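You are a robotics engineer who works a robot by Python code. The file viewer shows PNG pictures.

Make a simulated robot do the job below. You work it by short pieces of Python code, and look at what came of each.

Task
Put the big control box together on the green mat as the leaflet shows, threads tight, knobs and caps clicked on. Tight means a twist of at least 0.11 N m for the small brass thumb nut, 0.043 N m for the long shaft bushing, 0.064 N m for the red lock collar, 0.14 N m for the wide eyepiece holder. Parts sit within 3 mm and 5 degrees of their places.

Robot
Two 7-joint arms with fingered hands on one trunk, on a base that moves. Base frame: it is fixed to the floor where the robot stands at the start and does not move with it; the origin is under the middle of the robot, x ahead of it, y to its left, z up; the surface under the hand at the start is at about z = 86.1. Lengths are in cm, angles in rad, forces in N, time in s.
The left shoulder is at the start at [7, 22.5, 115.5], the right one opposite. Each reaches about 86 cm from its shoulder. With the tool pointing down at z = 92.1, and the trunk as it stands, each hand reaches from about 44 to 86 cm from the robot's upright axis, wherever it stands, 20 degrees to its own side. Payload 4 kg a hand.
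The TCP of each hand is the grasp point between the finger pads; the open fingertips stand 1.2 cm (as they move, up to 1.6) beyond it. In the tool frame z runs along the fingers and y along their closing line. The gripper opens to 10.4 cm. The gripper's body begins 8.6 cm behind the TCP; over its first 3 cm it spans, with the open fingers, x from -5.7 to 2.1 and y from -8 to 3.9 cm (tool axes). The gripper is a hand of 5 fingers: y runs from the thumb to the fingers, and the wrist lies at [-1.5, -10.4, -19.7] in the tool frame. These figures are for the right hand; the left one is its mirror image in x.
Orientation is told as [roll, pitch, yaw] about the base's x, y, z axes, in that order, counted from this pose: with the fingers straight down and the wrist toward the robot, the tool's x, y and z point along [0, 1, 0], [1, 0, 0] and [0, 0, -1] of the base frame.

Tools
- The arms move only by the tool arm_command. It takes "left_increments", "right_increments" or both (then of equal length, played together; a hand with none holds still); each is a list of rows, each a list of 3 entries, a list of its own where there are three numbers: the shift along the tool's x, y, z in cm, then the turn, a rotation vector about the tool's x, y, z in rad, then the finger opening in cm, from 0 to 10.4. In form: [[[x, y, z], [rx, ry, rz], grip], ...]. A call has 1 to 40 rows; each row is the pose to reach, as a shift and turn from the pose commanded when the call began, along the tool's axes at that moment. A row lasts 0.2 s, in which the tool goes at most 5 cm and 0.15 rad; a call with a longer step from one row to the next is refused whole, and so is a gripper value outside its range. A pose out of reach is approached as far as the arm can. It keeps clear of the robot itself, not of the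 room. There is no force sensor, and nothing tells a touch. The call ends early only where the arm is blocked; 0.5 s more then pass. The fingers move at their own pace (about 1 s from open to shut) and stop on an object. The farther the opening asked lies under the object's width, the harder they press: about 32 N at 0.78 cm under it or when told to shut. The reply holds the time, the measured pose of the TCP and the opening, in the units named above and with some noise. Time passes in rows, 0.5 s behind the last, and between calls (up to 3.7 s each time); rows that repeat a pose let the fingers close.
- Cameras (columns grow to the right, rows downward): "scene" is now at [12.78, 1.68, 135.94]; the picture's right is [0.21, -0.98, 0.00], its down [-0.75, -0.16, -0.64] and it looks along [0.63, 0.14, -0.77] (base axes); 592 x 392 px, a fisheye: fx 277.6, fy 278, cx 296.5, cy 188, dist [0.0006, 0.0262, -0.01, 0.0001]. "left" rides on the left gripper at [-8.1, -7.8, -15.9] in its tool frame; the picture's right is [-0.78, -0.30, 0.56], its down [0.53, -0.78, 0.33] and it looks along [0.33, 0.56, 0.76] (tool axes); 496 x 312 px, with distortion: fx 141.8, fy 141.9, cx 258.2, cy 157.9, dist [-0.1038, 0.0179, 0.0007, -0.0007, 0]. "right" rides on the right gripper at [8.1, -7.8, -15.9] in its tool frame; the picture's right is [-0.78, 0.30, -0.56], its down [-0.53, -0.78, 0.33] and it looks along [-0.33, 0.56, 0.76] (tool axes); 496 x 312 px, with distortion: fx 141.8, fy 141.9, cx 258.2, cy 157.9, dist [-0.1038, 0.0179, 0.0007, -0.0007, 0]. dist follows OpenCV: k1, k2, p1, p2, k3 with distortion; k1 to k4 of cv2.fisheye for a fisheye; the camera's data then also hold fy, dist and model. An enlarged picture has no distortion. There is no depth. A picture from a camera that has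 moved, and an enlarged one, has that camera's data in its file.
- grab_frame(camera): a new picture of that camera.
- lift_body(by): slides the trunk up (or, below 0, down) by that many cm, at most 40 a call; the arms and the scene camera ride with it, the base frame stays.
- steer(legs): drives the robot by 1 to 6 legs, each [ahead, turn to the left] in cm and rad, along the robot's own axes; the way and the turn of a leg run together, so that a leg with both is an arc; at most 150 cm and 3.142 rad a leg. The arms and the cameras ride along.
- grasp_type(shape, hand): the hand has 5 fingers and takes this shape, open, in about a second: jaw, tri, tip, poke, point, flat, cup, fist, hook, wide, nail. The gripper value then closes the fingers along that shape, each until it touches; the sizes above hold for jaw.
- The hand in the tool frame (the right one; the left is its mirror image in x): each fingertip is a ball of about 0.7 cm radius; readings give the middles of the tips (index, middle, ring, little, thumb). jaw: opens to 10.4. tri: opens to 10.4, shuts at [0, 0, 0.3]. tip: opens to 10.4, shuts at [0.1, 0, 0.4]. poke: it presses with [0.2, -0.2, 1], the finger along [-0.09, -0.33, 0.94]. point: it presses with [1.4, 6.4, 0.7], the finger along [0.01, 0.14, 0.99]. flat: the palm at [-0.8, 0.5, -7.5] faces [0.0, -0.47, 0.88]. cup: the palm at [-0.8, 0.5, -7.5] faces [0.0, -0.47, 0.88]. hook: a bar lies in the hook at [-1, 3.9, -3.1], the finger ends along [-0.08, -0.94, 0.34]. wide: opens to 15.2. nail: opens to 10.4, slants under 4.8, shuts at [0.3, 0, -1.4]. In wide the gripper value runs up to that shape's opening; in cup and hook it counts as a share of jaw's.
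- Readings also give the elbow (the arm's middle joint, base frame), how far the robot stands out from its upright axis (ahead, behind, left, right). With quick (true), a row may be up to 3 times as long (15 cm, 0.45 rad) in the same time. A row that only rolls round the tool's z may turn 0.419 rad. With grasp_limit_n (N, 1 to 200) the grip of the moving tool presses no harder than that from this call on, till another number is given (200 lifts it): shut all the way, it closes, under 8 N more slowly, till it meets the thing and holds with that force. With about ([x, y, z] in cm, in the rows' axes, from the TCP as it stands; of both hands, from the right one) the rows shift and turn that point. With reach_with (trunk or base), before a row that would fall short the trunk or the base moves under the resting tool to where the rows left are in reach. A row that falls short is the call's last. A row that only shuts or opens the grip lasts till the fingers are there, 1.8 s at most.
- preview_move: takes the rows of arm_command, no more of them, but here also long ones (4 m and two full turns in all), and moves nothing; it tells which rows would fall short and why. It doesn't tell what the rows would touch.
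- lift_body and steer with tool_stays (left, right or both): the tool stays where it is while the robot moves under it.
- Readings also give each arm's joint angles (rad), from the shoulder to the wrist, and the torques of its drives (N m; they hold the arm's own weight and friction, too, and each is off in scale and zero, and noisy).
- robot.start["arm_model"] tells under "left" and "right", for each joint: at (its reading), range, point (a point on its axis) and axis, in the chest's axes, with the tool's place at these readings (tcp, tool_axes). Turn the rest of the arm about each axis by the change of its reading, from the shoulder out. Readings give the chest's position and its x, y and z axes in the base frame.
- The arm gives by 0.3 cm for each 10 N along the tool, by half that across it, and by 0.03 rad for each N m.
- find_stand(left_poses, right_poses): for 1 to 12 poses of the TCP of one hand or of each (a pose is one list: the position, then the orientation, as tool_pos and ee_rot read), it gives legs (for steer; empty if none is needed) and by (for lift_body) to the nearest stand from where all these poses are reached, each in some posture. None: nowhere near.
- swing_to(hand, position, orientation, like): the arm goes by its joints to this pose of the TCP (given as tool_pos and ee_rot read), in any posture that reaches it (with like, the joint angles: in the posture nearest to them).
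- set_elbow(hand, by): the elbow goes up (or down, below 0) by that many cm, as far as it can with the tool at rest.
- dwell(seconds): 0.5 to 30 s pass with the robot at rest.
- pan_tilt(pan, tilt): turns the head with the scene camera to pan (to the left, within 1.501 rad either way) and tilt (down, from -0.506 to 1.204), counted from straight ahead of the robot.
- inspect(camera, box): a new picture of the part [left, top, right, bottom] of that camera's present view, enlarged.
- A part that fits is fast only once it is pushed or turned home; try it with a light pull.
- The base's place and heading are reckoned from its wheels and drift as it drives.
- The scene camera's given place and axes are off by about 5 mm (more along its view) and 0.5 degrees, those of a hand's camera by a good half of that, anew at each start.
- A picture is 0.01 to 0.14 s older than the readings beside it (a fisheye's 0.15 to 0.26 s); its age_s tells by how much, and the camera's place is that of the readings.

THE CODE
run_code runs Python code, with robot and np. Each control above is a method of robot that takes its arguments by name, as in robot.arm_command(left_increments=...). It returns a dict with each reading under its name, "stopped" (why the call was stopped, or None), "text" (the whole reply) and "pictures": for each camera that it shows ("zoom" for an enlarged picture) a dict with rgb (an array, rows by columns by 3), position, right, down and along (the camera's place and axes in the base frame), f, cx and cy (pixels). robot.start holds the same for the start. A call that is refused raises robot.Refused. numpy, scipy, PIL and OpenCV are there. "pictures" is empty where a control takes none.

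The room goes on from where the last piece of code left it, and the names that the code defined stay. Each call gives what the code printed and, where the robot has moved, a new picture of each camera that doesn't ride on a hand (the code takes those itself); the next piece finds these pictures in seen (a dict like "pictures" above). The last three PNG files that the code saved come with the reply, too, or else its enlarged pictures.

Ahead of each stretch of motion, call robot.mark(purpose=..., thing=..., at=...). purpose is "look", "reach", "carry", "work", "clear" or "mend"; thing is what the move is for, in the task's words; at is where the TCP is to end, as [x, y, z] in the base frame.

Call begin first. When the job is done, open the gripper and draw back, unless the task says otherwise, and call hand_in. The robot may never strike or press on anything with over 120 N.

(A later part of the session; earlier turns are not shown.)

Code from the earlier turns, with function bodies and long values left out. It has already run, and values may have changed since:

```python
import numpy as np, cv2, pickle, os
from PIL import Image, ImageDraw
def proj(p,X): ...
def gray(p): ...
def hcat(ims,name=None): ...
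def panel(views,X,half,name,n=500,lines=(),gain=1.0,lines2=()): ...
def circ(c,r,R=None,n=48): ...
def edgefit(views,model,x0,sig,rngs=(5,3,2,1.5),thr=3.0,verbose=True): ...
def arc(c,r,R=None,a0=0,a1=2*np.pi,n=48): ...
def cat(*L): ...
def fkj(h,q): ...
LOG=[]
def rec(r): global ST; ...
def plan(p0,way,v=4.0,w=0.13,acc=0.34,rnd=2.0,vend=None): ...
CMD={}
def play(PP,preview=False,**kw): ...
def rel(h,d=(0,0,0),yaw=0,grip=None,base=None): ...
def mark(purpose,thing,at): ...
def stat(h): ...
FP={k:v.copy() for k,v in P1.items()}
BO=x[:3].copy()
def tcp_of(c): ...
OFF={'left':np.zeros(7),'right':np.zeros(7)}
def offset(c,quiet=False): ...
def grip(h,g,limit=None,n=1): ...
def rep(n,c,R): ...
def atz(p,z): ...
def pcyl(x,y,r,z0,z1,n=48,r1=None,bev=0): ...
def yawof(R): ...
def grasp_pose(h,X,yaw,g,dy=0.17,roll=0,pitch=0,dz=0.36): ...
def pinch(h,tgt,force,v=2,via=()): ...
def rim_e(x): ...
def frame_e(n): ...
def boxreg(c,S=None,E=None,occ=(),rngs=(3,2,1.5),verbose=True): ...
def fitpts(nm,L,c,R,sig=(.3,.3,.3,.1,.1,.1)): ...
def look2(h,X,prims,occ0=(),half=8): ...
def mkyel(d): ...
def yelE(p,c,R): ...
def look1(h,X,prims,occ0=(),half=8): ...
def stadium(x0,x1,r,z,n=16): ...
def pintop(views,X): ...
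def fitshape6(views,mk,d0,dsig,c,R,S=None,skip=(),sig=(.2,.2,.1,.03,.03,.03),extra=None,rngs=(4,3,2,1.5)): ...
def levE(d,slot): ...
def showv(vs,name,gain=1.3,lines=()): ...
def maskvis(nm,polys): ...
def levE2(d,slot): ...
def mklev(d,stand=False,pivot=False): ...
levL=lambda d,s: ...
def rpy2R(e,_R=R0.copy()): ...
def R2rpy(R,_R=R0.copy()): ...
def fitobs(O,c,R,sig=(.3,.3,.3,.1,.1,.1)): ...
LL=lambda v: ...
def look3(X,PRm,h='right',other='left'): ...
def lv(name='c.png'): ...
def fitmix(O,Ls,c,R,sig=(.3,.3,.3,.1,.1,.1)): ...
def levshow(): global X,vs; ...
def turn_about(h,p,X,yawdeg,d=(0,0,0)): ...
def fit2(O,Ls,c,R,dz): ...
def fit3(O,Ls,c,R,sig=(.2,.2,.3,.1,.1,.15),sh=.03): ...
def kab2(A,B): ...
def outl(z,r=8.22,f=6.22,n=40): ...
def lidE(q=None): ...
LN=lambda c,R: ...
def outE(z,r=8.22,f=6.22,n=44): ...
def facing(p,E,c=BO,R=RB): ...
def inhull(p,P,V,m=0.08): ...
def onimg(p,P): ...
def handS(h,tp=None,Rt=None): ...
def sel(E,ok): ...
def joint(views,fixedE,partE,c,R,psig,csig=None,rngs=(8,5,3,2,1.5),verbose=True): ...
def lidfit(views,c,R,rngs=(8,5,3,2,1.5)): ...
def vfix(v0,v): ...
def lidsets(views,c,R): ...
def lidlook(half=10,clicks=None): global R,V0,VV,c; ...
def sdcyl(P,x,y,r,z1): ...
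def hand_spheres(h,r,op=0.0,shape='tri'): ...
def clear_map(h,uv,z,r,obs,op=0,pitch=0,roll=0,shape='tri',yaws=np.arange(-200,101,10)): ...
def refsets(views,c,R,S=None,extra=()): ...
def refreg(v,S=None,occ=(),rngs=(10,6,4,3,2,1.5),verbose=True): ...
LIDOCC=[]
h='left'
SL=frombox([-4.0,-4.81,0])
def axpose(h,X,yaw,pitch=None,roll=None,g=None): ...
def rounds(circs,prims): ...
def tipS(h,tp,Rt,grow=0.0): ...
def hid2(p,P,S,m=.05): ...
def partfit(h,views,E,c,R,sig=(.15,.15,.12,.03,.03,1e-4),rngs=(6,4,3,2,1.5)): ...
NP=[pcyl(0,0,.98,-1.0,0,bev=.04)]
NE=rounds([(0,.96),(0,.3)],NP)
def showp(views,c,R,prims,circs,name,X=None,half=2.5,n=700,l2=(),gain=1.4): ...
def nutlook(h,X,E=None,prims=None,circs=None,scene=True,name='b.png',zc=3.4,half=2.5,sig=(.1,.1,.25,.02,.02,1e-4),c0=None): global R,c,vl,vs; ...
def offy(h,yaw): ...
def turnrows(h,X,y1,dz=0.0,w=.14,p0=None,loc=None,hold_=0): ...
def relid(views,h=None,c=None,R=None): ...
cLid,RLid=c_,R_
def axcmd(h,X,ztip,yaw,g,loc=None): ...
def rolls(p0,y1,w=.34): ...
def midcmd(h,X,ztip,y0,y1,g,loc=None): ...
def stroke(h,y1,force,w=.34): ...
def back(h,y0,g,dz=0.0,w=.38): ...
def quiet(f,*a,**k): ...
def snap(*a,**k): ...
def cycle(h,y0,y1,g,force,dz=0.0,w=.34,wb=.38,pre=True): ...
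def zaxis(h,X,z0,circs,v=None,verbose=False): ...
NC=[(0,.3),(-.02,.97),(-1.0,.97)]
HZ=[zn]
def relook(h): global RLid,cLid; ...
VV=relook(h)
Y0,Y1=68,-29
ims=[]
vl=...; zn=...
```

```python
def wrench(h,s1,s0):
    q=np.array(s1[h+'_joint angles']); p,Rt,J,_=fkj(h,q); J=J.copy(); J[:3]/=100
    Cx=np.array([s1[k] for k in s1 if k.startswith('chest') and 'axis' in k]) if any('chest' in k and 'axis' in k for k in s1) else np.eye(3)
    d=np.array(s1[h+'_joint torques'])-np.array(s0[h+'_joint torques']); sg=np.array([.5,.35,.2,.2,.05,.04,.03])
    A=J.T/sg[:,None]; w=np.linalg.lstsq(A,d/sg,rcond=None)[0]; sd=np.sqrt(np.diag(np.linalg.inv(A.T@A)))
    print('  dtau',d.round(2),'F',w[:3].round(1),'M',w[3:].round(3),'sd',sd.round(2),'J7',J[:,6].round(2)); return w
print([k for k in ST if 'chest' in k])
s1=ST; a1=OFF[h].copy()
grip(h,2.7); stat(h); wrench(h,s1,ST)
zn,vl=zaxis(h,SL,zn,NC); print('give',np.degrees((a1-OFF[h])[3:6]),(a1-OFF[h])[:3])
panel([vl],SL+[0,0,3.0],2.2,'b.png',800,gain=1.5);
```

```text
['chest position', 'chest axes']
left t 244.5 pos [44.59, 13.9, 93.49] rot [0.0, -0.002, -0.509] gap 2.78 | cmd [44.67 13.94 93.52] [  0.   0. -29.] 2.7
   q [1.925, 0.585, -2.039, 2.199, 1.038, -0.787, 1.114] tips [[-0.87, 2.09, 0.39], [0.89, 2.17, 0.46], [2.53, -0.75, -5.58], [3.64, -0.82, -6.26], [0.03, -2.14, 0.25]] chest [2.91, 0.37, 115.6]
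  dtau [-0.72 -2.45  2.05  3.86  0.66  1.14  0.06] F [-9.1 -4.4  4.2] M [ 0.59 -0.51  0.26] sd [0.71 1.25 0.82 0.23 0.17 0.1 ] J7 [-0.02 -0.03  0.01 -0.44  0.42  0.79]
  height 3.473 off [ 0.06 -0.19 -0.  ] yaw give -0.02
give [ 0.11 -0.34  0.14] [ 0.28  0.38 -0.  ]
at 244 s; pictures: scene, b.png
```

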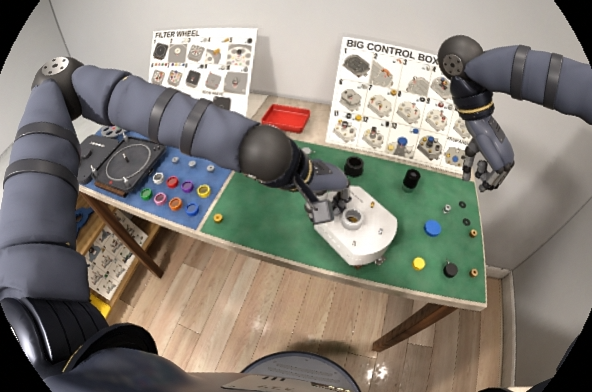

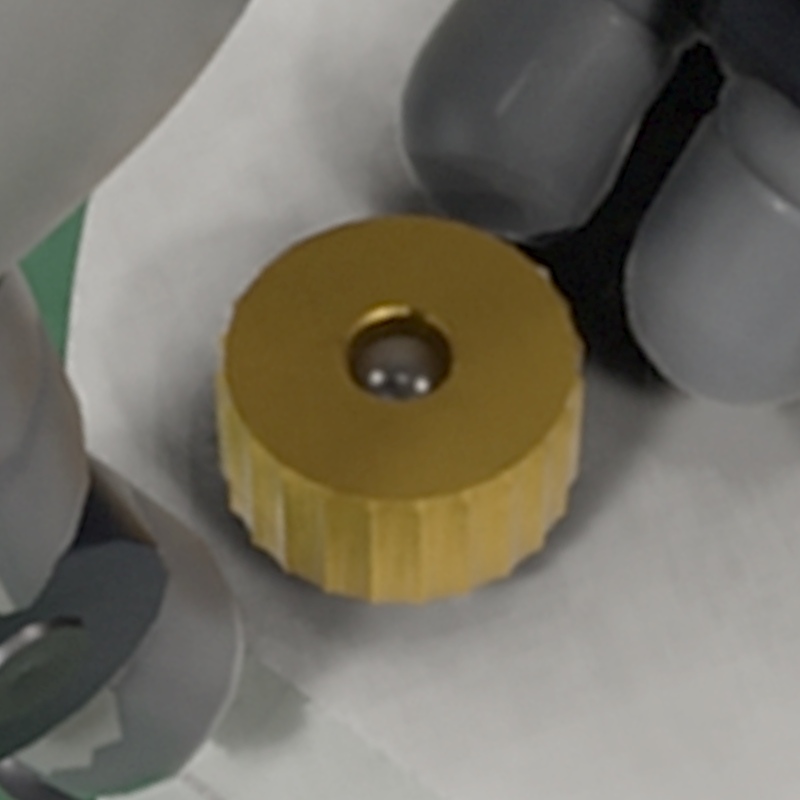

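```python
def knurl(v,X,r,z0,z1,n,half=45):
    a0=np.arctan2(*(v['position']-X)[1::-1]); A=a0+np.radians(np.arange(-half,half,.5)); Z=np.linspace(z0,z1,8)
    P=X+np.stack(np.broadcast_arrays(r*np.cos(A)[None],r*np.sin(A)[None],Z[:,None]),-1); q=proj(v,P).astype(np.float32)
    I=cv2.remap(gray(v),q[...,0],q[...,1],cv2.INTER_CUBIC).mean(0); I=I-cv2.GaussianBlur(I[None],(0,0),720/n/2)[0]
    w=np.hanning(len(A)); F=(I*w*np.exp(-1j*n*A)).sum()/w.sum(); return -np.degrees(np.angle(F))/n,abs(F)
print([(n,round(knurl(vl,SL,1.0,2.65,3.3,n)[1],2)) for n in (20,22,23,24,25,26,28,30)],knurl(vl,SL,1.0,2.65,3.3,24))
g=axcmd(h,SL,3.0,25,2.7); g[:2]+=[.05,.03]; print(g)
P=plan(CMD[h],[g],w=.14); play({h:np.vstack([P,P[-1]])}); s0=ST; zn,vl=zaxis(h,SL,zn,NC); print('open',ST[h+'_joint torques'],knurl(vl,SL,1.0,2.65,3.3,24))
grip(h,0,30); zn,vl=zaxis(h,SL,zn,NC); print('shut',ST[h+'_joint torques'],ST[h+'_fingertips'],knurl(vl,SL,1.0,2.65,3.3,24)); wrench(h,ST,s0)
ims=[panel([vl],SL+[0,0,3.0],2.2,None,480,gain=1.5)]; SS=[ST]
for i in range(3):
    t=rel(h,yaw=-6); play({h:np.array([t,t])}); zn,vl=zaxis(h,SL,zn,NC); SS.append(ST)
    print(round(np.degrees(t[5])),ST[h+'_joint torques'],np.array(ST[h+'_fingertips'])[[0,1,4]].tolist(),knurl(vl,SL,1.0,2.65,3.3,24))
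    ims.append(panel([vl],SL+[0,0,3.0],2.2,None,480,gain=1.5))
hcat(ims,'b.png')
```

```text
[(20, np.float64(2.68)), (22, np.float64(2.89)), (23, np.float64(2.82)), (24, np.float64(2.65)), (25, np.float64(2.43)), (26, np.float64(2.16)), (28, np.float64(1.59)), (30, np.float64(1.04))] (np.float64(-4.5818173927526225), np.float64(2.653079002969403))
[44.71 13.98 93.53  0.    0.    0.44  2.7 ]
  height 3.445 off [ 0.06 -0.27 -0.05] yaw give 0.03
open [19.89, 0.25, 8.46, -0.96, -0.82, -0.3, 0.05] (np.float64(-4.532121051595297), np.float64(0.6058708083307797))
  height 3.425 off [-0.15 -0.13 -0.2 ] yaw give 0.01
shut [22.61, 0.78, 10.62, -1.95, -1.8, -0.24, 0.15] [[-1.08, 1.29, 0.31], [0.85, 0.7, 0.22], [2.54, -0.63, -6.14], [3.58, -0.77, -6.56], [-0.02, -1.05, 0.26]] (np.float64(-6.0254449632011005), np.float64(1.8477462011450443))
  dtau [ 2.72  0.53  2.16 -0.99 -0.98  0.06  0.1 ] F [ 2.1 -0.3  6. ] M [-0.32  0.16 -0.22] sd [0.62 1.24 0.78 0.25 0.16 0.14] J7 [ 0.02 -0.03  0.01 -0.59 -0.1   0.8 ]
  height 3.415 off [ 0.04  0.61 -0.18] yaw give 0.61
19 [18.42, -3.79, 14.77, 1.42, -1.36, 2.21, 0.35] [[-0.15, 0.61, 0.14], [1.05, -0.17, -0.1], [0.28, 0.02, -0.08]] (np.float64(-6.5388783646400475), np.float64(0.6787737959631082))
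  height 3.414 off [ 0.14  0.65 -0.15] yaw give 0.85
13 [18.78, -4.41, 14.74, 2.49, -0.83, 2.44, 0.33] [[-0.24, 0.51, 0.13], [1.05, -0.17, -0.1], [0.28, 0.02, -0.08]] (np.float64(6.500420509546095), np.float64(0.30875455603443874))
  height 3.439 off [ 0.35  0.69 -0.15] yaw give 0.50
7 [16.8, -5.55, 15.21, 3.4, -0.18, 2.7, 0.39] [[-0.16, 0.38, 0.25], [1.0, -0.11, -0.18], [0.21, 0.03, -0.1]] (np.float64(4.650677150764731), np.float64(0.4888892224059295))
at 250 s; pictures: scene, b.png
```

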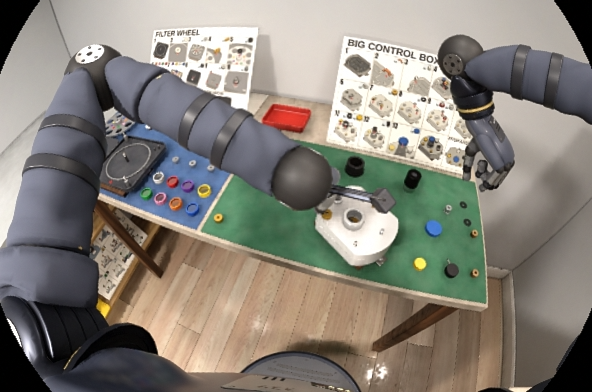

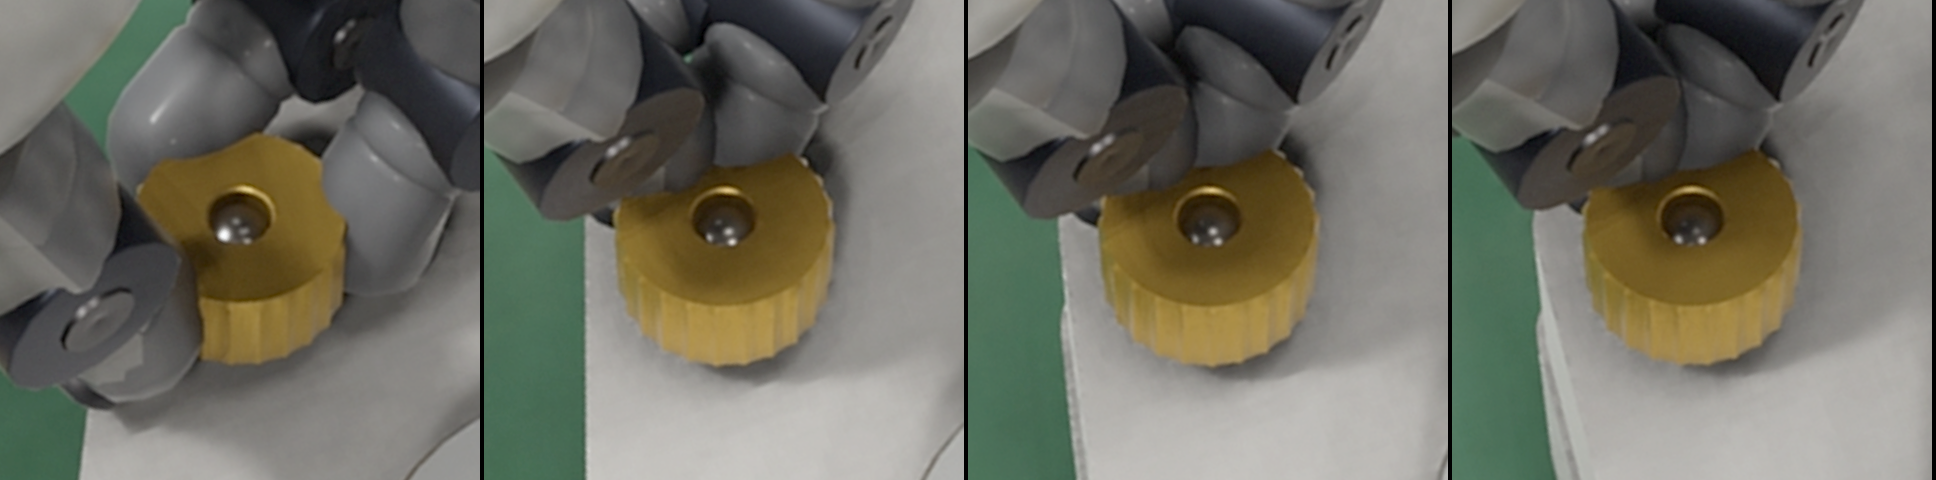

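```python
g=axcmd(h,SL,2.92,30,2.8,loc=(-.08,.05,0)); g[:2]+=[.08,.03]
mark('mend','thumb nut',g)
p=CMD[h].copy(); p[6]=2.8
play({h:np.vstack([p,plan(p,[g],w=.14),g])}); stat(h); s0=ST
VV=relook(h); vl=VV[2]; zn,vl=zaxis(h,SL,3.45,NC,vl); tp,Rt=tcp_of(vl); print('nut top in tool',Rt.T@(SL+[0,0,zn]-tp),ST[h+'_joint torques'])
panel([vl],SL+[0,0,3.0],2.2,'b.png',800,gain=1.5);
```

```text
left t 252.7 pos [44.76, 13.93, 93.48] rot [0.0, -0.001, 0.526] gap 2.8 | cmd [44.69 13.96 93.45] [ 0.  0. 30.] 2.8
   q [1.864, 0.272, -1.915, 2.149, 1.117, -1.553, 2.182] tips [[-0.8, 2.05, 0.31], [0.93, 2.09, 0.4], [2.45, -0.66, -5.56], [3.55, -0.82, -6.2], [0.0, -2.22, 0.31]] chest [3.04, 0.39, 115.5]
  fit: [('176/182', 0.08), ('125/128', 0.16), ('191/247', 0.2)]
  cams [([-0.01, -0.0, 0.02], [0.0, -0.0, -0.0]), ([-0.01, -0.0, 0.01], [-0.1, 0.1, -0.2]), ([0.04, -0.06, -0.06], [-0.2, 0.1, 0.5])]
lid box pos [0.03 0.09 0.01] yaw -0.01 lean (u,v) deg [0.01 0.02]
  height 3.445 off [ 0.1  -0.26 -0.01] yaw give 0.13
nut top in tool [-0.07  0.08 -0.13] [19.83, 0.83, 8.71, -0.18, -0.74, -0.4, 0.08]
at 253 s; pictures: scene, b.png
```

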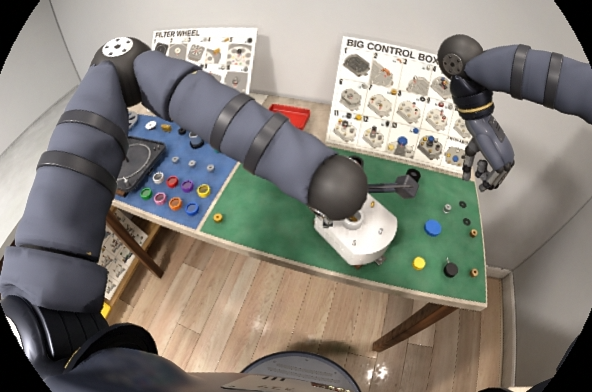

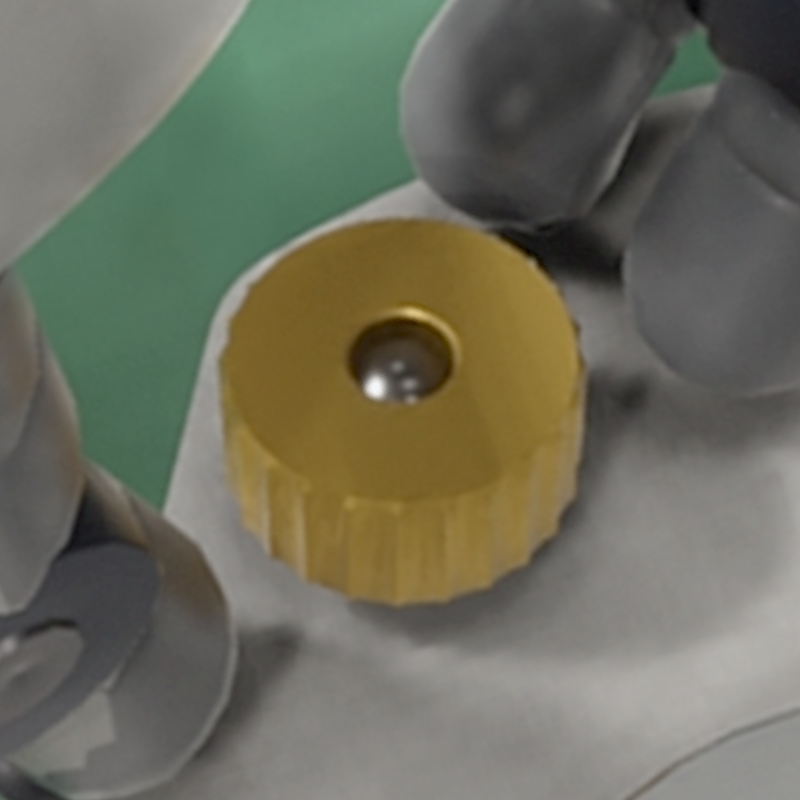

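```python
def unwrap(v,X,r,z0,z1,A):
    Z=np.linspace(z1,z0,60); P=X+np.stack(np.broadcast_arrays(r*np.cos(A)[None],r*np.sin(A)[None],Z[:,None]),-1); q=proj(v,P).astype(np.float32)
    return cv2.remap(v['rgb'],q[...,0],q[...,1],cv2.INTER_CUBIC)
def strips(Vs,X,r,z0,z1,name='c.png',half=60):
    a0=np.arctan2(*(Vs[len(Vs)//2]['position']-X)[1::-1]); A=a0+np.radians(np.arange(-half,half,.1)); ims=[]
    for v in Vs:
        g_=cv2.cvtColor(unwrap(v,X,r,z0,z1,A),cv2.COLOR_RGB2GRAY).astype(np.float32); g_=g_-cv2.GaussianBlur(g_,(0,0),sigmaX=60,sigmaY=2); ims+=[np.clip(128+g_*8,0,255).astype(np.uint8),np.zeros((4,len(A)),np.uint8)]
    Image.fromarray(np.vstack(ims)).save(name)
Vs=[vl]; SS=[s0]
t=CMD[h].copy(); t[:3]-=rpy2R(t[3:6])[:,0]*.06; t[6]=.8
mark('work','thumb nut',t)
play({h:np.array([t]*4)},grasp_limit_n=22); zn,vl=zaxis(h,SL,zn,NC); Vs.append(vl); SS.append(ST); print(ST[h+'_joint torques'],np.array(ST[h+'_fingertips'])[[0,1,4]].tolist())
for i in range(3):
    t=rel(h,yaw=-6); play({h:np.array([t])}); zn,vl=zaxis(h,SL,zn,NC); SS.append(ST); Vs.append(vl); tt=np.array(ST[h+'_fingertips'])
    print(round(np.degrees(t[5])),ST[h+'_joint torques'],tt[[0,1,4]].tolist())
    if tt[4,1]>-1.0: break
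hcat([panel([v],SL+[0,0,3.0],2.2,None,480,gain=1.5) for v in Vs[1:]],'b.png'); strips(Vs,SL,1.0,2.3,3.55)
```

```text
height 3.435 off [-0.03 -0.3  -0.05] yaw give -0.01
[21.22, 1.32, 7.79, -1.96, -1.1, -0.67, 0.05] [[-0.94, 1.28, 0.47], [0.98, 1.11, 0.33], [0.0, -1.27, 0.33]]
  height 3.437 off [-0.04 -0.22 -0.01] yaw give 0.02
24 [21.12, 1.27, 8.65, -1.46, -1.34, -0.43, 0.08] [[-0.91, 1.43, 0.35], [0.95, 1.19, 0.28], [0.0, -1.27, 0.33]]
  height 3.426 off [-0.07 -0.24 -0.06] yaw give -0.00
18 [20.18, 1.45, 8.03, -1.67, -1.08, -0.48, 0.0] [[-0.91, 1.43, 0.35], [1.06, 1.18, 0.24], [-0.16, -1.34, 0.28]]
  height 3.393 off [-0.07 -0.24 -0.05] yaw give 0.10
12 [20.95, 0.89, 8.25, -1.33, -1.26, -0.37, 0.1] [[-0.91, 1.43, 0.35], [1.08, 1.13, 0.35], [-0.16, -1.34, 0.28]]
at 257 s; pictures: scene, b.png, c.png
```

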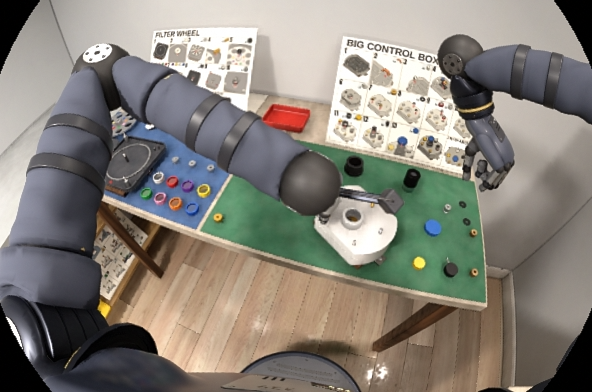

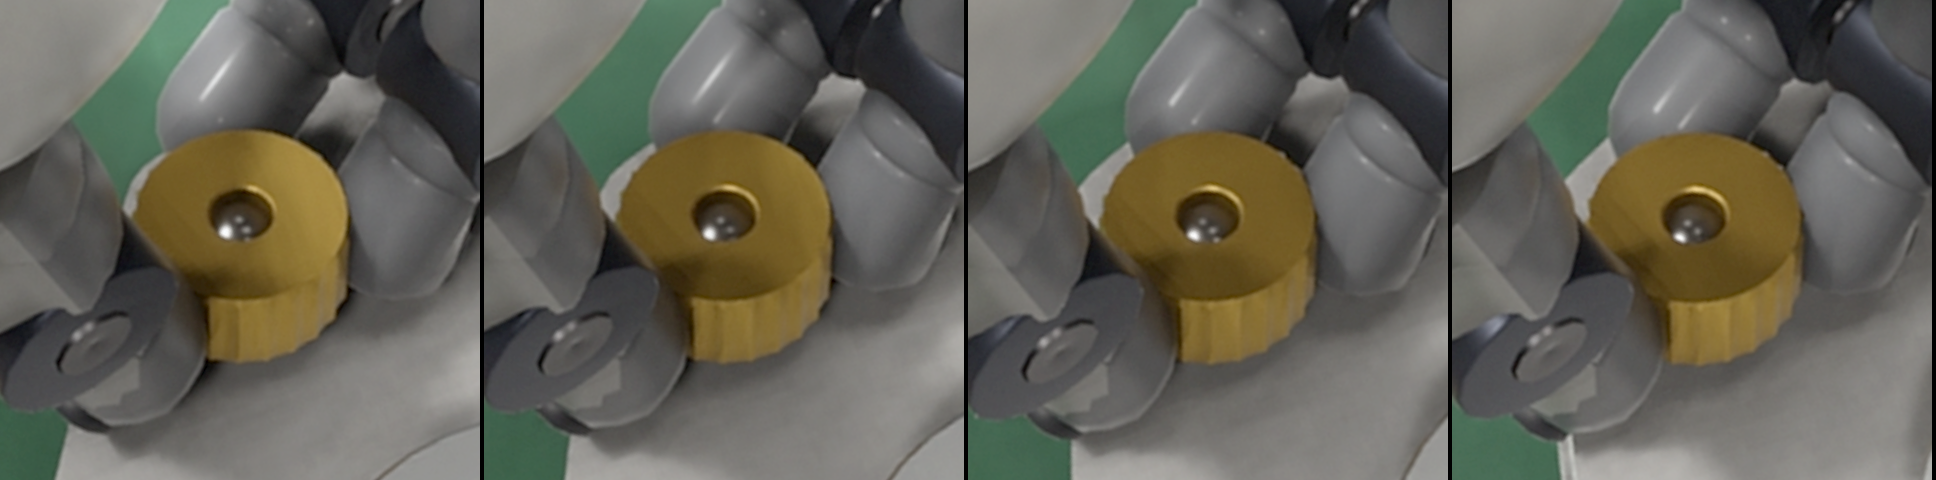

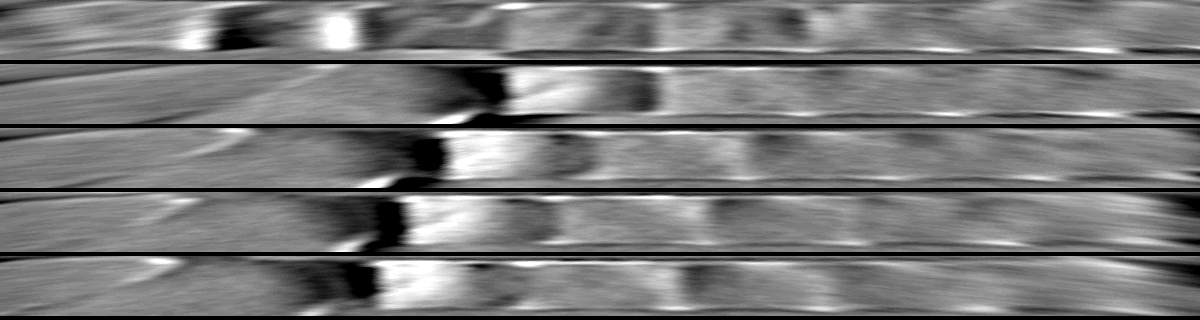

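```python
Vs=[Vs[-1]]
for i in range(4):
    t=rel(h,yaw=-7); play({h:np.array([t])}); zn,vl=zaxis(h,SL,zn,NC); SS.append(ST); Vs.append(vl); tt=np.array(ST[h+'_fingertips'])
    print(round(np.degrees(t[5])),ST[h+'_joint torques'],tt[[0,1,4]].tolist())
    if tt[4,1]>-1.0: break
hcat([panel([v],SL+[0,0,3.0],2.2,None,480,gain=1.5) for v in Vs[1:]],'b.png'); strips(Vs,SL,1.0,2.3,3.55)
```

```text
height 3.485 off [-0.06 -0.14 -0.05] yaw give -0.08
5 [21.13, -0.28, 9.93, -1.51, -1.03, -0.09, 0.06] [[-0.91, 1.43, 0.35], [0.84, 1.23, 0.31], [-0.03, -1.25, 0.3]]
  height 3.510 off [-0.06 -0.18 -0.02] yaw give -0.22
-2 [21.06, 0.18, 9.61, -1.25, -1.16, 0.09, 0.1] [[-0.91, 1.43, 0.35], [0.84, 1.29, 0.32], [-0.03, -1.25, 0.3]]
  height 3.510 off [-0.04 -0.12  0.  ] yaw give 0.06
-9 [20.36, 0.32, 10.06, -1.65, -1.37, -0.12, 0.09] [[-0.91, 1.43, 0.35], [0.85, 1.22, 0.31], [-0.03, -1.25, 0.3]]
  height 3.480 off [-0.04 -0.13 -0.01] yaw give 0.35
-16 [19.57, -0.5, 10.2, -1.28, -1.05, 0.24, 0.04] [[-0.85, 1.38, 0.4], [0.85, 1.22, 0.31], [-0.03, -1.25, 0.3]]
at 259 s; pictures: scene, b.png, c.png
```

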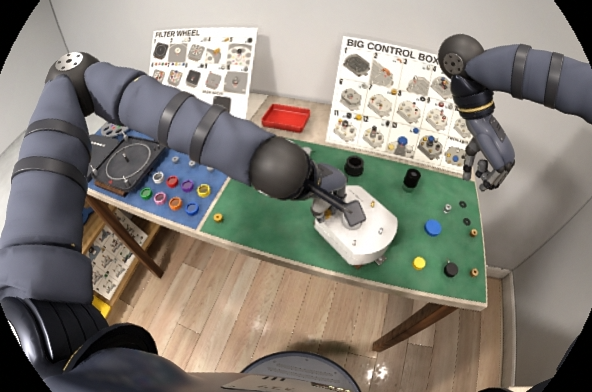

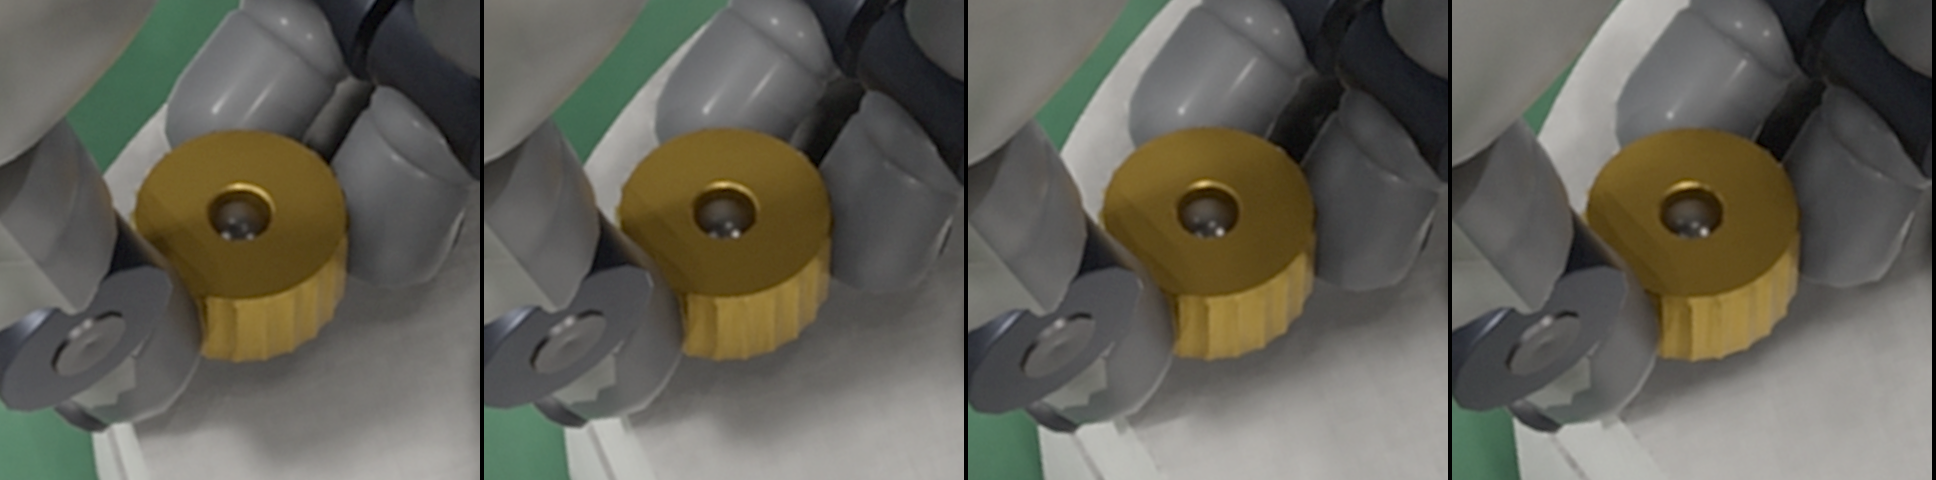

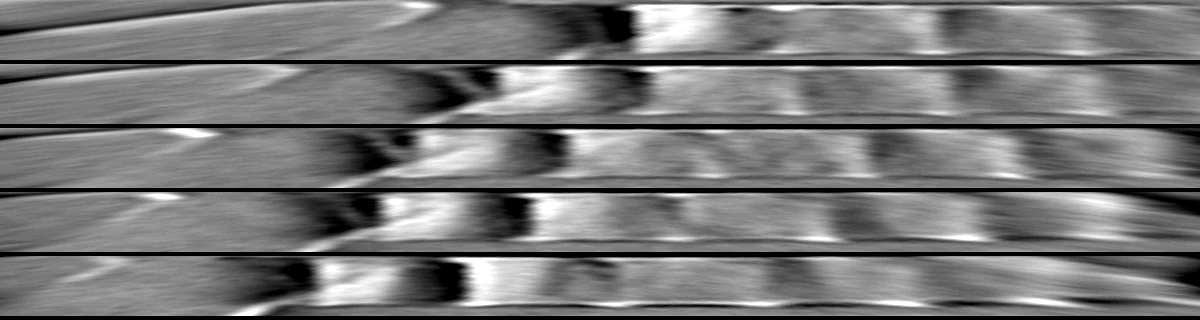

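```python
def cycle(h,y0,y1,g,gc,force,dz=0.0,w=.34,wb=.38,pre=True,at=None):
    p=CMD[h].copy(); e=np.r_[0,0,0,0,0,.004,0]; R_=[]
    if pre:
        a=p+e; a[6]=g; b=a.copy(); b[2]+=dz
        if at is not None: b[:3]=at[:3]
        R_=[a,b]+list(rolls(b,y0,wb)); R_[-1][6]=gc
    else: a=p+e; a[6]=gc; R_=[a]
    q=R_[-1].copy(); R_+=[q,q]+list(rolls(q,y1,w))
    play({h:np.array(R_)},grasp_limit_n=force)
    t=np.array(ST[h+'_fingertips']); print('  t',ST['time_s'],'tq',ST[h+'_joint torques'][3:],'tips',t[[0,1,4]].tolist())
at=midcmd(h,SL,2.92,Y0,Y1,0,loc=(-.04,.05,0)); at[:2]+=[.09,-.0]; print(at[:3],CMD[h][:3])
Vs=[];ims=[]
for i in range(3):
    cycle(h,Y0,Y1,2.6,.8,22,at=at); zn,vl=zaxis(h,SL,3.44,NC); Vs.append(vl); tt=np.array(ST[h+'_fingertips'])
    if abs(tt[4,0])>.15 or tt[4,1]>-1.1 or abs(ST[h+'_joint torques'][6]-.07)>.1: break
hcat([panel([v],SL+[0,0,3.0],2.2,None,480,gain=1.5) for v in Vs],'b.png'); strips(Vs,SL,1.0,2.3,3.55)
```

```text
[44.73 13.89 93.45] [44.72 13.91 93.45]
  t 262.9 tq [-1.85, -0.95, 0.63, 0.06] tips [[-0.86, 1.06, 0.4], [1.01, 0.33, -0.02], [-0.88, -0.6, -0.06]]
  height 3.440 off [-0.17 -0.01 -0.05] yaw give -0.08
at 263 s; pictures: scene, b.png, c.png
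```

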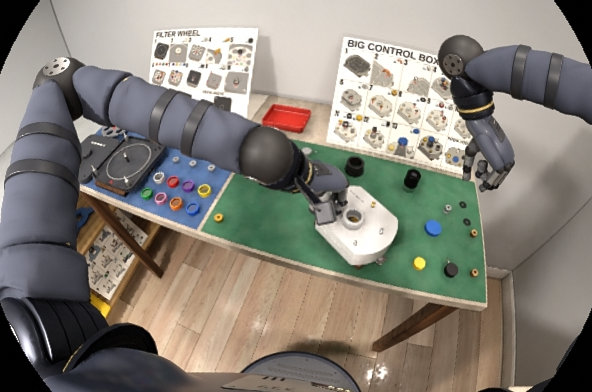

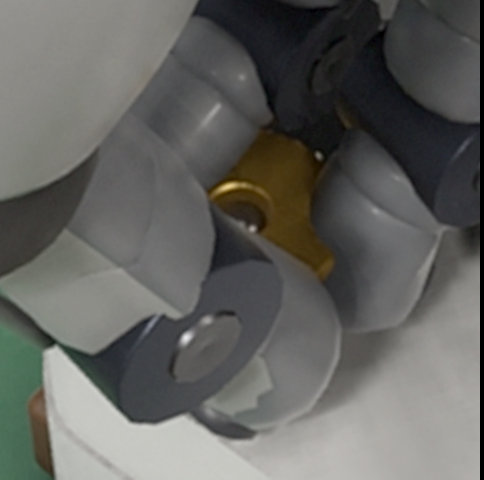

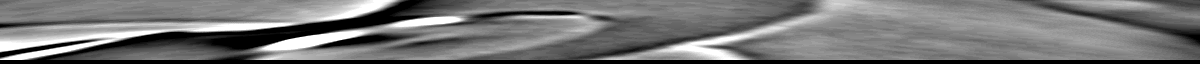

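```python
s1=ST; grip(h,2.7); s0=ST; stat(h)
def wrench(h,s1,s0,mxy=.1,quiet_=False):
    q=np.array(s1[h+'_joint angles']); p,Rt,J,_=fkj(h,q); J=J.copy(); J[:3]/=100
    d=np.array(s1[h+'_joint torques'])-np.array(s0[h+'_joint torques']); sg=np.hypot([.6,.4,.25,.25,.07,.05,.035],.06*d)
    A=np.vstack([J.T/sg[:,None],np.eye(6)[3:5]/mxy]); w=np.linalg.lstsq(A,np.r_[d/sg,0,0],rcond=None)[0]; sd=np.sqrt(np.diag(np.linalg.inv(A.T@A)))
    if not quiet_: print('  F tool',(Rt.T@w[:3]).round(1),'Mz %.3f +- %.3f'%(w[5],sd[5]),'res',((J.T@w-d)/sg).round(1))
    return w,Rt
wrench(h,s1,s0)
for s in LOG:
    if 243.5<s['time_s']<260: print(s['time_s'],np.degrees(s['left_ee_rot'][2]).round(0),np.array(s['left_fingertips'])[[0,1,4]].tolist(),s['left_joint torques'])
base=[s for s in LOG if 245<s['time_s']<247][0]
for s in LOG:
    if 247<s['time_s']<250.5: print(s['time_s']); wrench(h,s,base)
base=[s for s in LOG if 252<s['time_s']<253][0]
for s in LOG:
    if 253<s['time_s']<257: print(s['time_s']); wrench(h,s,base)
print('slip'); wrench(h,[s for s in LOG if s['time_s']==243.0][0],[s for s in LOG if s['time_s']==244.5][0]);
```

```text
left t 264.4 pos [44.04, 14.51, 93.35] rot [-0.005, 0.001, -0.502] gap 2.68 | cmd [44.73 13.89 93.45] [  0.   0. -29.] 2.7
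   q [1.92, 0.602, -2.039, 2.213, 1.04, -0.794, 1.112] tips [[-0.79, 2.18, 0.43], [0.89, 1.05, -0.04], [2.55, -0.66, -5.51], [3.64, -0.78, -6.18], [-0.04, -2.16, 0.26]] chest [2.6, 0.71, 115.57]
  F tool [  1.3 -15.1   1.5] Mz 0.012 +- 0.069 res [-2.2 -2.5  2.9  1.3 -1.5 -1.9  0.2]
244.5 -29.0 [[-0.87, 2.09, 0.39], [0.89, 2.17, 0.46], [0.03, -2.14, 0.25]] [19.46, -0.9, 9.63, -0.92, -0.44, 0.12, 0.1]
246.7 25.0 [[-0.87, 2.09, 0.39], [0.96, 2.02, 0.37], [0.03, -2.14, 0.25]] [19.89, 0.25, 8.46, -0.96, -0.82, -0.3, 0.05]
248.2 25.0 [[-1.08, 1.29, 0.31], [0.85, 0.7, 0.22], [-0.02, -1.05, 0.26]] [22.61, 0.78, 10.62, -1.95, -1.8, -0.24, 0.15]
249.2 19.0 [[-0.15, 0.61, 0.14], [1.05, -0.17, -0.1], [0.28, 0.02, -0.08]] [18.42, -3.79, 14.77, 1.42, -1.36, 2.21, 0.35]
249.8 14.0 [[-0.24, 0.51, 0.13], [1.05, -0.17, -0.1], [0.28, 0.02, -0.08]] [18.78, -4.41, 14.74, 2.49, -0.83, 2.44, 0.33]
250.4 7.0 [[-0.16, 0.38, 0.25], [1.0, -0.11, -0.18], [0.21, 0.03, -0.1]] [16.8, -5.55, 15.21, 3.4, -0.18, 2.7, 0.39]
252.7 30.0 [[-0.8, 2.05, 0.31], [0.93, 2.09, 0.4], [0.0, -2.22, 0.31]] [19.83, 0.83, 8.71, -0.18, -0.74, -0.4, 0.08]
254.6 30.0 [[-0.94, 1.28, 0.47], [0.98, 1.11, 0.33], [0.0, -1.27, 0.33]] [21.22, 1.32, 7.79, -1.96, -1.1, -0.67, 0.05]
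255.3 24.0 [[-0.91, 1.43, 0.35], [0.95, 1.19, 0.28], [0.0, -1.27, 0.33]] [21.12, 1.27, 8.65, -1.46, -1.34, -0.43, 0.08]
256.0 18.0 [[-0.91, 1.43, 0.35], [1.06, 1.18, 0.24], [-0.16, -1.34, 0.28]] [20.18, 1.45, 8.03, -1.67, -1.08, -0.48, 0.0]
256.7 12.0 [[-0.91, 1.43, 0.35], [1.08, 1.13, 0.35], [-0.16, -1.34, 0.28]] [20.95, 0.89, 8.25, -1.33, -1.26, -0.37, 0.1]
257.4 5.0 [[-0.91, 1.43, 0.35], [0.84, 1.23, 0.31], [-0.03, -1.25, 0.3]] [21.13, -0.28, 9.93, -1.51, -1.03, -0.09, 0.06]
258.1 -2.0 [[-0.91, 1.43, 0.35], [0.84, 1.29, 0.32], [-0.03, -1.25, 0.3]] [21.06, 0.18, 9.61, -1.25, -1.16, 0.09, 0.1]
258.8 -9.0 [[-0.91, 1.43, 0.35], [0.85, 1.22, 0.31], [-0.03, -1.25, 0.3]] [20.36, 0.32, 10.06, -1.65, -1.37, -0.12, 0.09]
259.4 -16.0 [[-0.85, 1.38, 0.4], [0.85, 1.22, 0.31], [-0.03, -1.25, 0.3]] [19.57, -0.5, 10.2, -1.28, -1.05, 0.24, 0.04]
248.2
  F tool [-2.   1.5 -5.4] Mz -0.067 +- 0.066 res [-0.6 -1.   0.1  0.  -0.2 -0.2  0. ]
249.2
  F tool [-11.3  -7.1  -6.3] Mz -0.099 +- 0.072 res [ 4.  -0.6 -2.  -0.9  0.7  1.4 -0.1]
249.8
  F tool [-11.6  -8.9  -7.3] Mz -0.099 +- 0.073 res [ 2.9 -0.1 -1.9 -0.2  0.2  1.2  0.1]
250.4
  F tool [-13.6 -10.1  -5.9] Mz -0.032 +- 0.076 res [ 4.1  0.8 -3.6  0.9 -0.2  2.   0.3]
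254.6
  F tool [-0.5  4.2  2.3] Mz -0.033 +- 0.065 res [-2.3  0.8  0.2  1.9 -1.  -0.2  0.3]
255.3
  F tool [-1.2  3.5  0.8] Mz -0.093 +- 0.065 res [-1.4 -0.1  0.3  0.4 -0.3 -0.2  0.1]
256.0
  F tool [-0.4  3.9  2.8] Mz -0.124 +- 0.065 res [-1.  -0.5 -0.2  1.3 -0.8 -0.3  0.3]
256.7
  F tool [-1.   3.7  2.3] Mz -0.059 +- 0.064 res [-1.9  0.3  0.8 -0.2  0.  -0.2 -0.1]
slip
  F tool [-6.6 -4.2 -4.7] Mz -0.130 +- 0.069 res [ 1.4  1.6 -1.2 -1.2  0.8  1.2 -0.2]
at 264 s; pictures: scene
```

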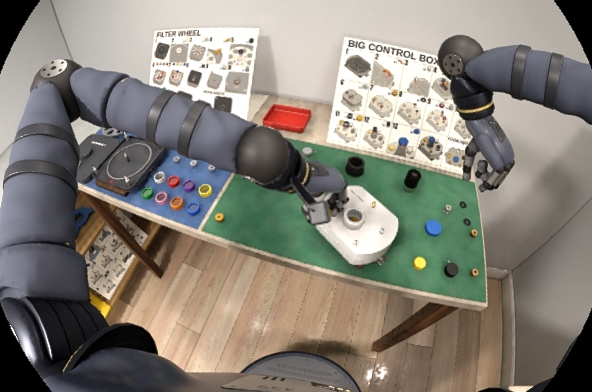

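```python
t=rel(h,(0,0,1.1)); mark('mend','thumb nut',t)
play({h:np.array([t,t,t])}); stat(h)
VV=relook(h); vl=VV[2]; zn,vl=zaxis(h,SL,3.45,NC,vl)
panel([vl,VV[0]],SL+[0,0,3.0],2.6,'b.png',800,gain=1.5);
```

```text
left t 265.6 pos [44.69, 13.83, 94.51] rot [0.002, 0.0, -0.506] gap 2.99 | cmd [44.73 13.89 94.55] [  0.   0. -29.] 2.7
   q [1.946, 0.592, -2.021, 2.201, 1.087, -0.796, 1.089] tips [[-0.9, 2.0, 0.43], [0.87, 2.1, 0.4], [2.55, -0.66, -5.51], [3.64, -0.78, -6.18], [-0.04, -2.16, 0.26]] chest [3.0, 0.26, 115.49]
  fit: [('220/248', 0.09), ('130/132', 0.14), ('188/236', 0.17)]
  cams [([-0.0, -0.0, 0.01], [0.0, 0.0, -0.0]), ([0.01, 0.01, 0.01], [-0.1, -0.1, 0.3]), ([-0.01, 0.0, -0.05], [-0.2, -0.6, -0.1])]
lid box pos [0.03 0.08 0.01] yaw 0.03 lean (u,v) deg [-0.03  0.02]
  height 3.487 off [ 0.03 -0.2   0.02] yaw give -0.06
at 266 s; pictures: scene, b.png
```

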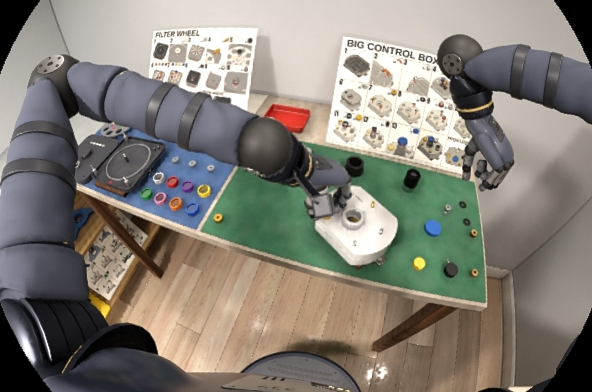

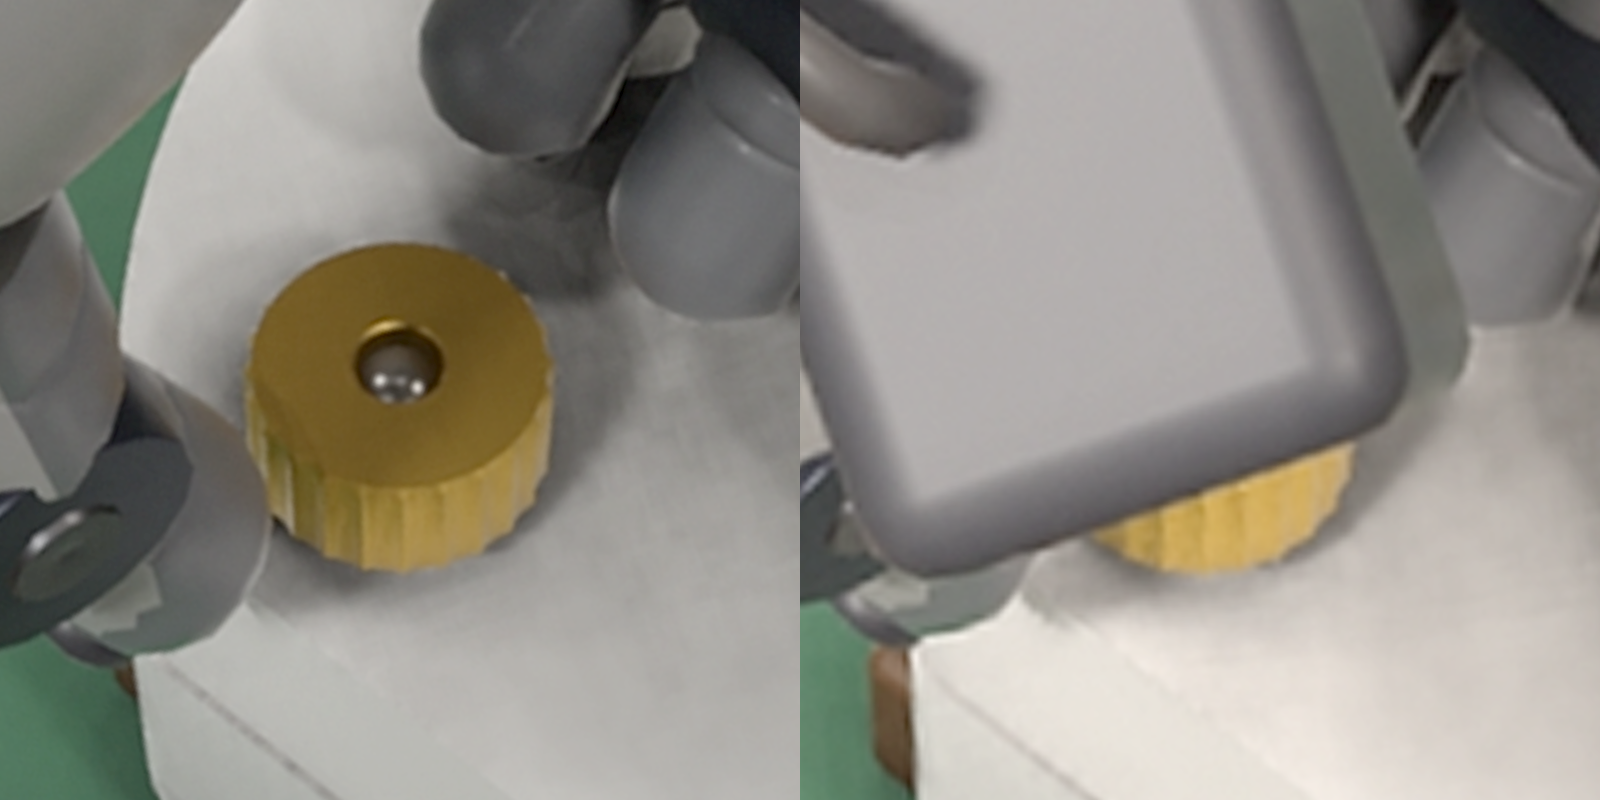

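```python
g=axcmd(h,SL,2.85,45,2.7,loc=(-.02,.05,0)); g[:2]+=[.12,-.02]
mark('work','thumb nut',g)
P=plan(CMD[h],[atz(g,g[2]+.6),g],w=.145); play({h:np.vstack([P,P[-1]])}); s0=ST
zn,vl=zaxis(h,SL,zn,NC); tp,Rt=tcp_of(vl); e=Rt.T@(SL+[0,0,3.45]-tp); print('nut top in tool',e)
t=CMD[h].copy(); t[:3]+=Rt@np.r_[e[:2]-[-.02,.08],0]; t[6]=.8; Vs=[]
play({h:np.array([t]*4)},grasp_limit_n=22)
def twist_steps(h,X,n,step,s0,zn,circs=None,ymin=-1.05):
    out=[]
    for i in range(n+1):
        if i: t=rel(h,yaw=-step); play({h:np.array([t])})
        tt=np.array(ST[h+'_fingertips']); z_,v=quiet(zaxis,h,X,zn,circs or NC); out.append(v); w,Rt=wrench(h,ST,s0,quiet_=True)
        print(round(np.degrees(CMD[h][5])),'tips',tt[[0,1,4]].tolist(),'F',(Rt.T@w[:3]).round(1),'Mz %.2f'%w[5],'off',OFF[h][:3].round(2))
        if tt[4,1]>ymin or tt[[0,1,4],2].min()<.08: break
    return out
Vs=twist_steps(h,SL,4,8,s0,3.45)
hcat([panel([v],SL+[0,0,3.0],2.2,None,380,gain=1.5) for v in Vs],'b.png'); strips(Vs,SL,1.0,2.3,3.55)
```

```text
height 3.419 off [ 0.09 -0.25  0.  ] yaw give 0.36
nut top in tool [ 0.02  0.07 -0.19]
45 tips [[-0.89, 1.34, 0.41], [0.92, 1.2, 0.15], [0.0, -1.39, 0.24]] F [ 0.7  1.9 -1.1] Mz -0.01 off [ 0.05 -0.3  -0.03]
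37 tips [[-0.89, 1.34, 0.41], [0.86, 1.09, 0.34], [-0.21, -1.34, 0.18]] F [-2.6  0.9 -4.2] Mz -0.08 off [ 0.01 -0.22 -0.  ]
29 tips [[-0.89, 1.34, 0.41], [0.94, 1.04, 0.15], [-0.21, -1.34, 0.18]] F [-3.4  2.1 -2.5] Mz -0.22 off [ 0.05 -0.27  0.  ]
21 tips [[-0.86, 1.18, 0.4], [0.91, 1.2, 0.19], [-0.37, -1.44, 0.29]] F [-2.9  2.  -2.4] Mz -0.20 off [ 0.03 -0.17 -0.  ]
13 tips [[-1.0, 1.1, 0.31], [0.92, 1.21, 0.4], [-0.34, -1.42, 0.19]] F [-0.9  2.8 -2.5] Mz -0.20 off [ 0.06 -0.3  -0.02]
at 273 s; pictures: scene, b.png, c.png
```

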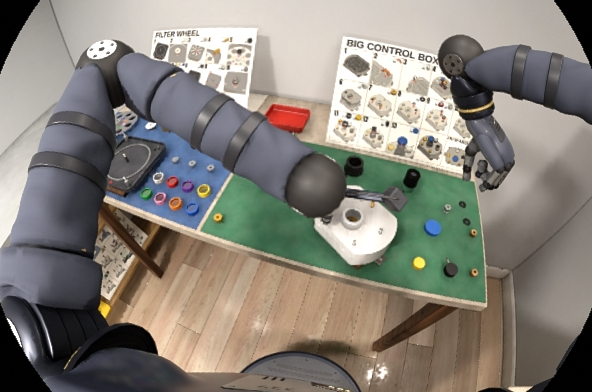

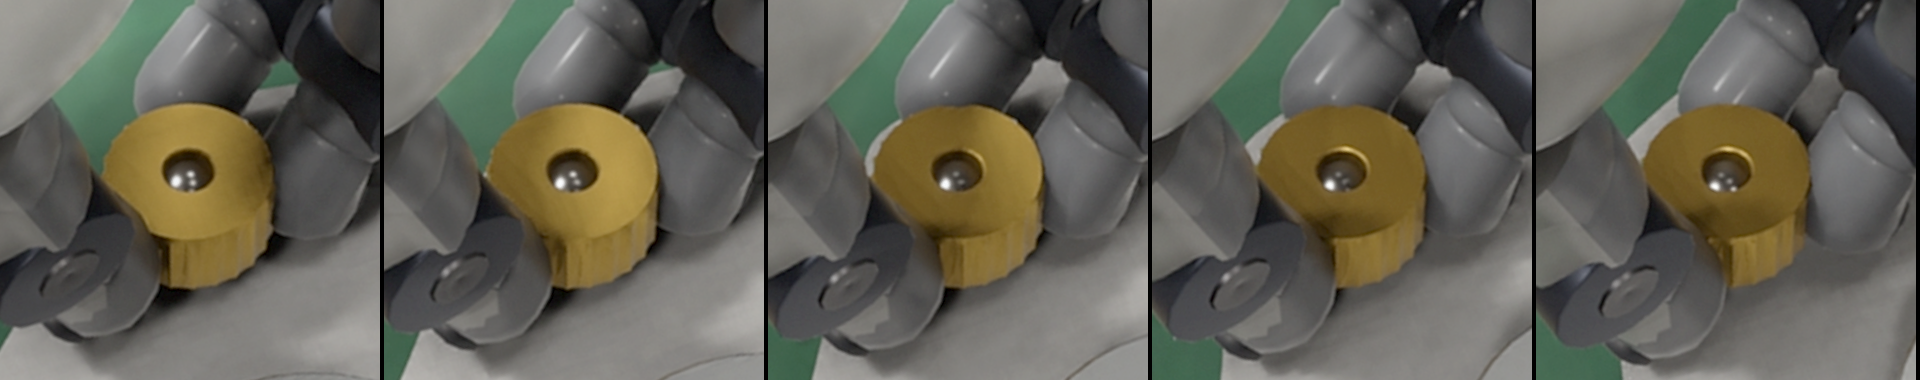

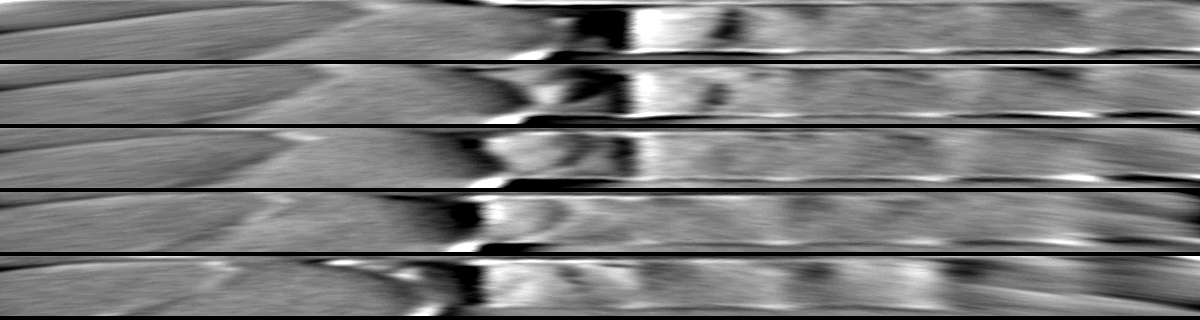

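```python
LIDOCC.append(pcyl(SL[0],SL[1],1.0,BO[2]+2,BO[2]+3.45))
N1=FP['nut1'].copy(); OFF[h]=np.array([.12,-.13,-.03,0,0,0,0])
g=grasp_pose(h,N1-[0,0,.45],-30,3.0,dy=-0.03,pitch=6); print(g)
p=CMD[h].copy(); p[6]=3.0; up=atz(p,96.5)
P1=plan(p,[up,atz(g,94),g],rnd=2.5); P1[:,6]=3.0
print(play({h:P1},preview=True))
mark('clear','thumb nut',up); play({h:np.vstack([p,P1[:2]])})
mark('reach','thumb nut',g); play({h:np.vstack([P1[2:],P1[-1]])}); stat(h)
vl=snap(h,N1,9,1.2,add=False); tp,Rt=tcp_of(vl); c,R=partfit(h,[vl],NE,N1,np.eye(3),(.2,.2,.03,.001,.001,1e-4),rngs=(12,8,5,3,2)); print('nut top in tool',Rt.T@(c-tp))
showp([vl],c,R,NP,[(0,.96),(0,.3)],'b.png',half=3.5)
```

```text
[36.92 35.74 87.41  0.    0.1  -0.52  3.  ]
every row is in reach
left fingertips at the last pose, as now bent (base frame): [[37.4, 34.3, 87.0], [38.4, 35.9, 87.0], [38.4, 37.7, 94.0], [39.0, 38.8, 94.5], [35.6, 36.2, 87.4]]
left t 277.8 pos [37.14, 35.63, 87.53] rot [-0.001, 0.104, -0.52] gap 3.1 | cmd [36.92 35.74 87.41] [  0.   6. -30.] 3.0
   q [1.84, 1.311, -2.131, 2.203, 1.368, -0.749, 0.15] tips [[-0.91, 1.97, 0.41], [0.81, 2.24, 0.44], [2.54, -0.72, -5.46], [3.56, -0.81, -6.28], [-0.04, -2.35, 0.35]] chest [2.9, 0.39, 115.46]
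  fit: [('66/89', 0.27)]
nut top in tool [ 0.02 -0.09 -0.01]
at 278 s; pictures: scene, b.png
```

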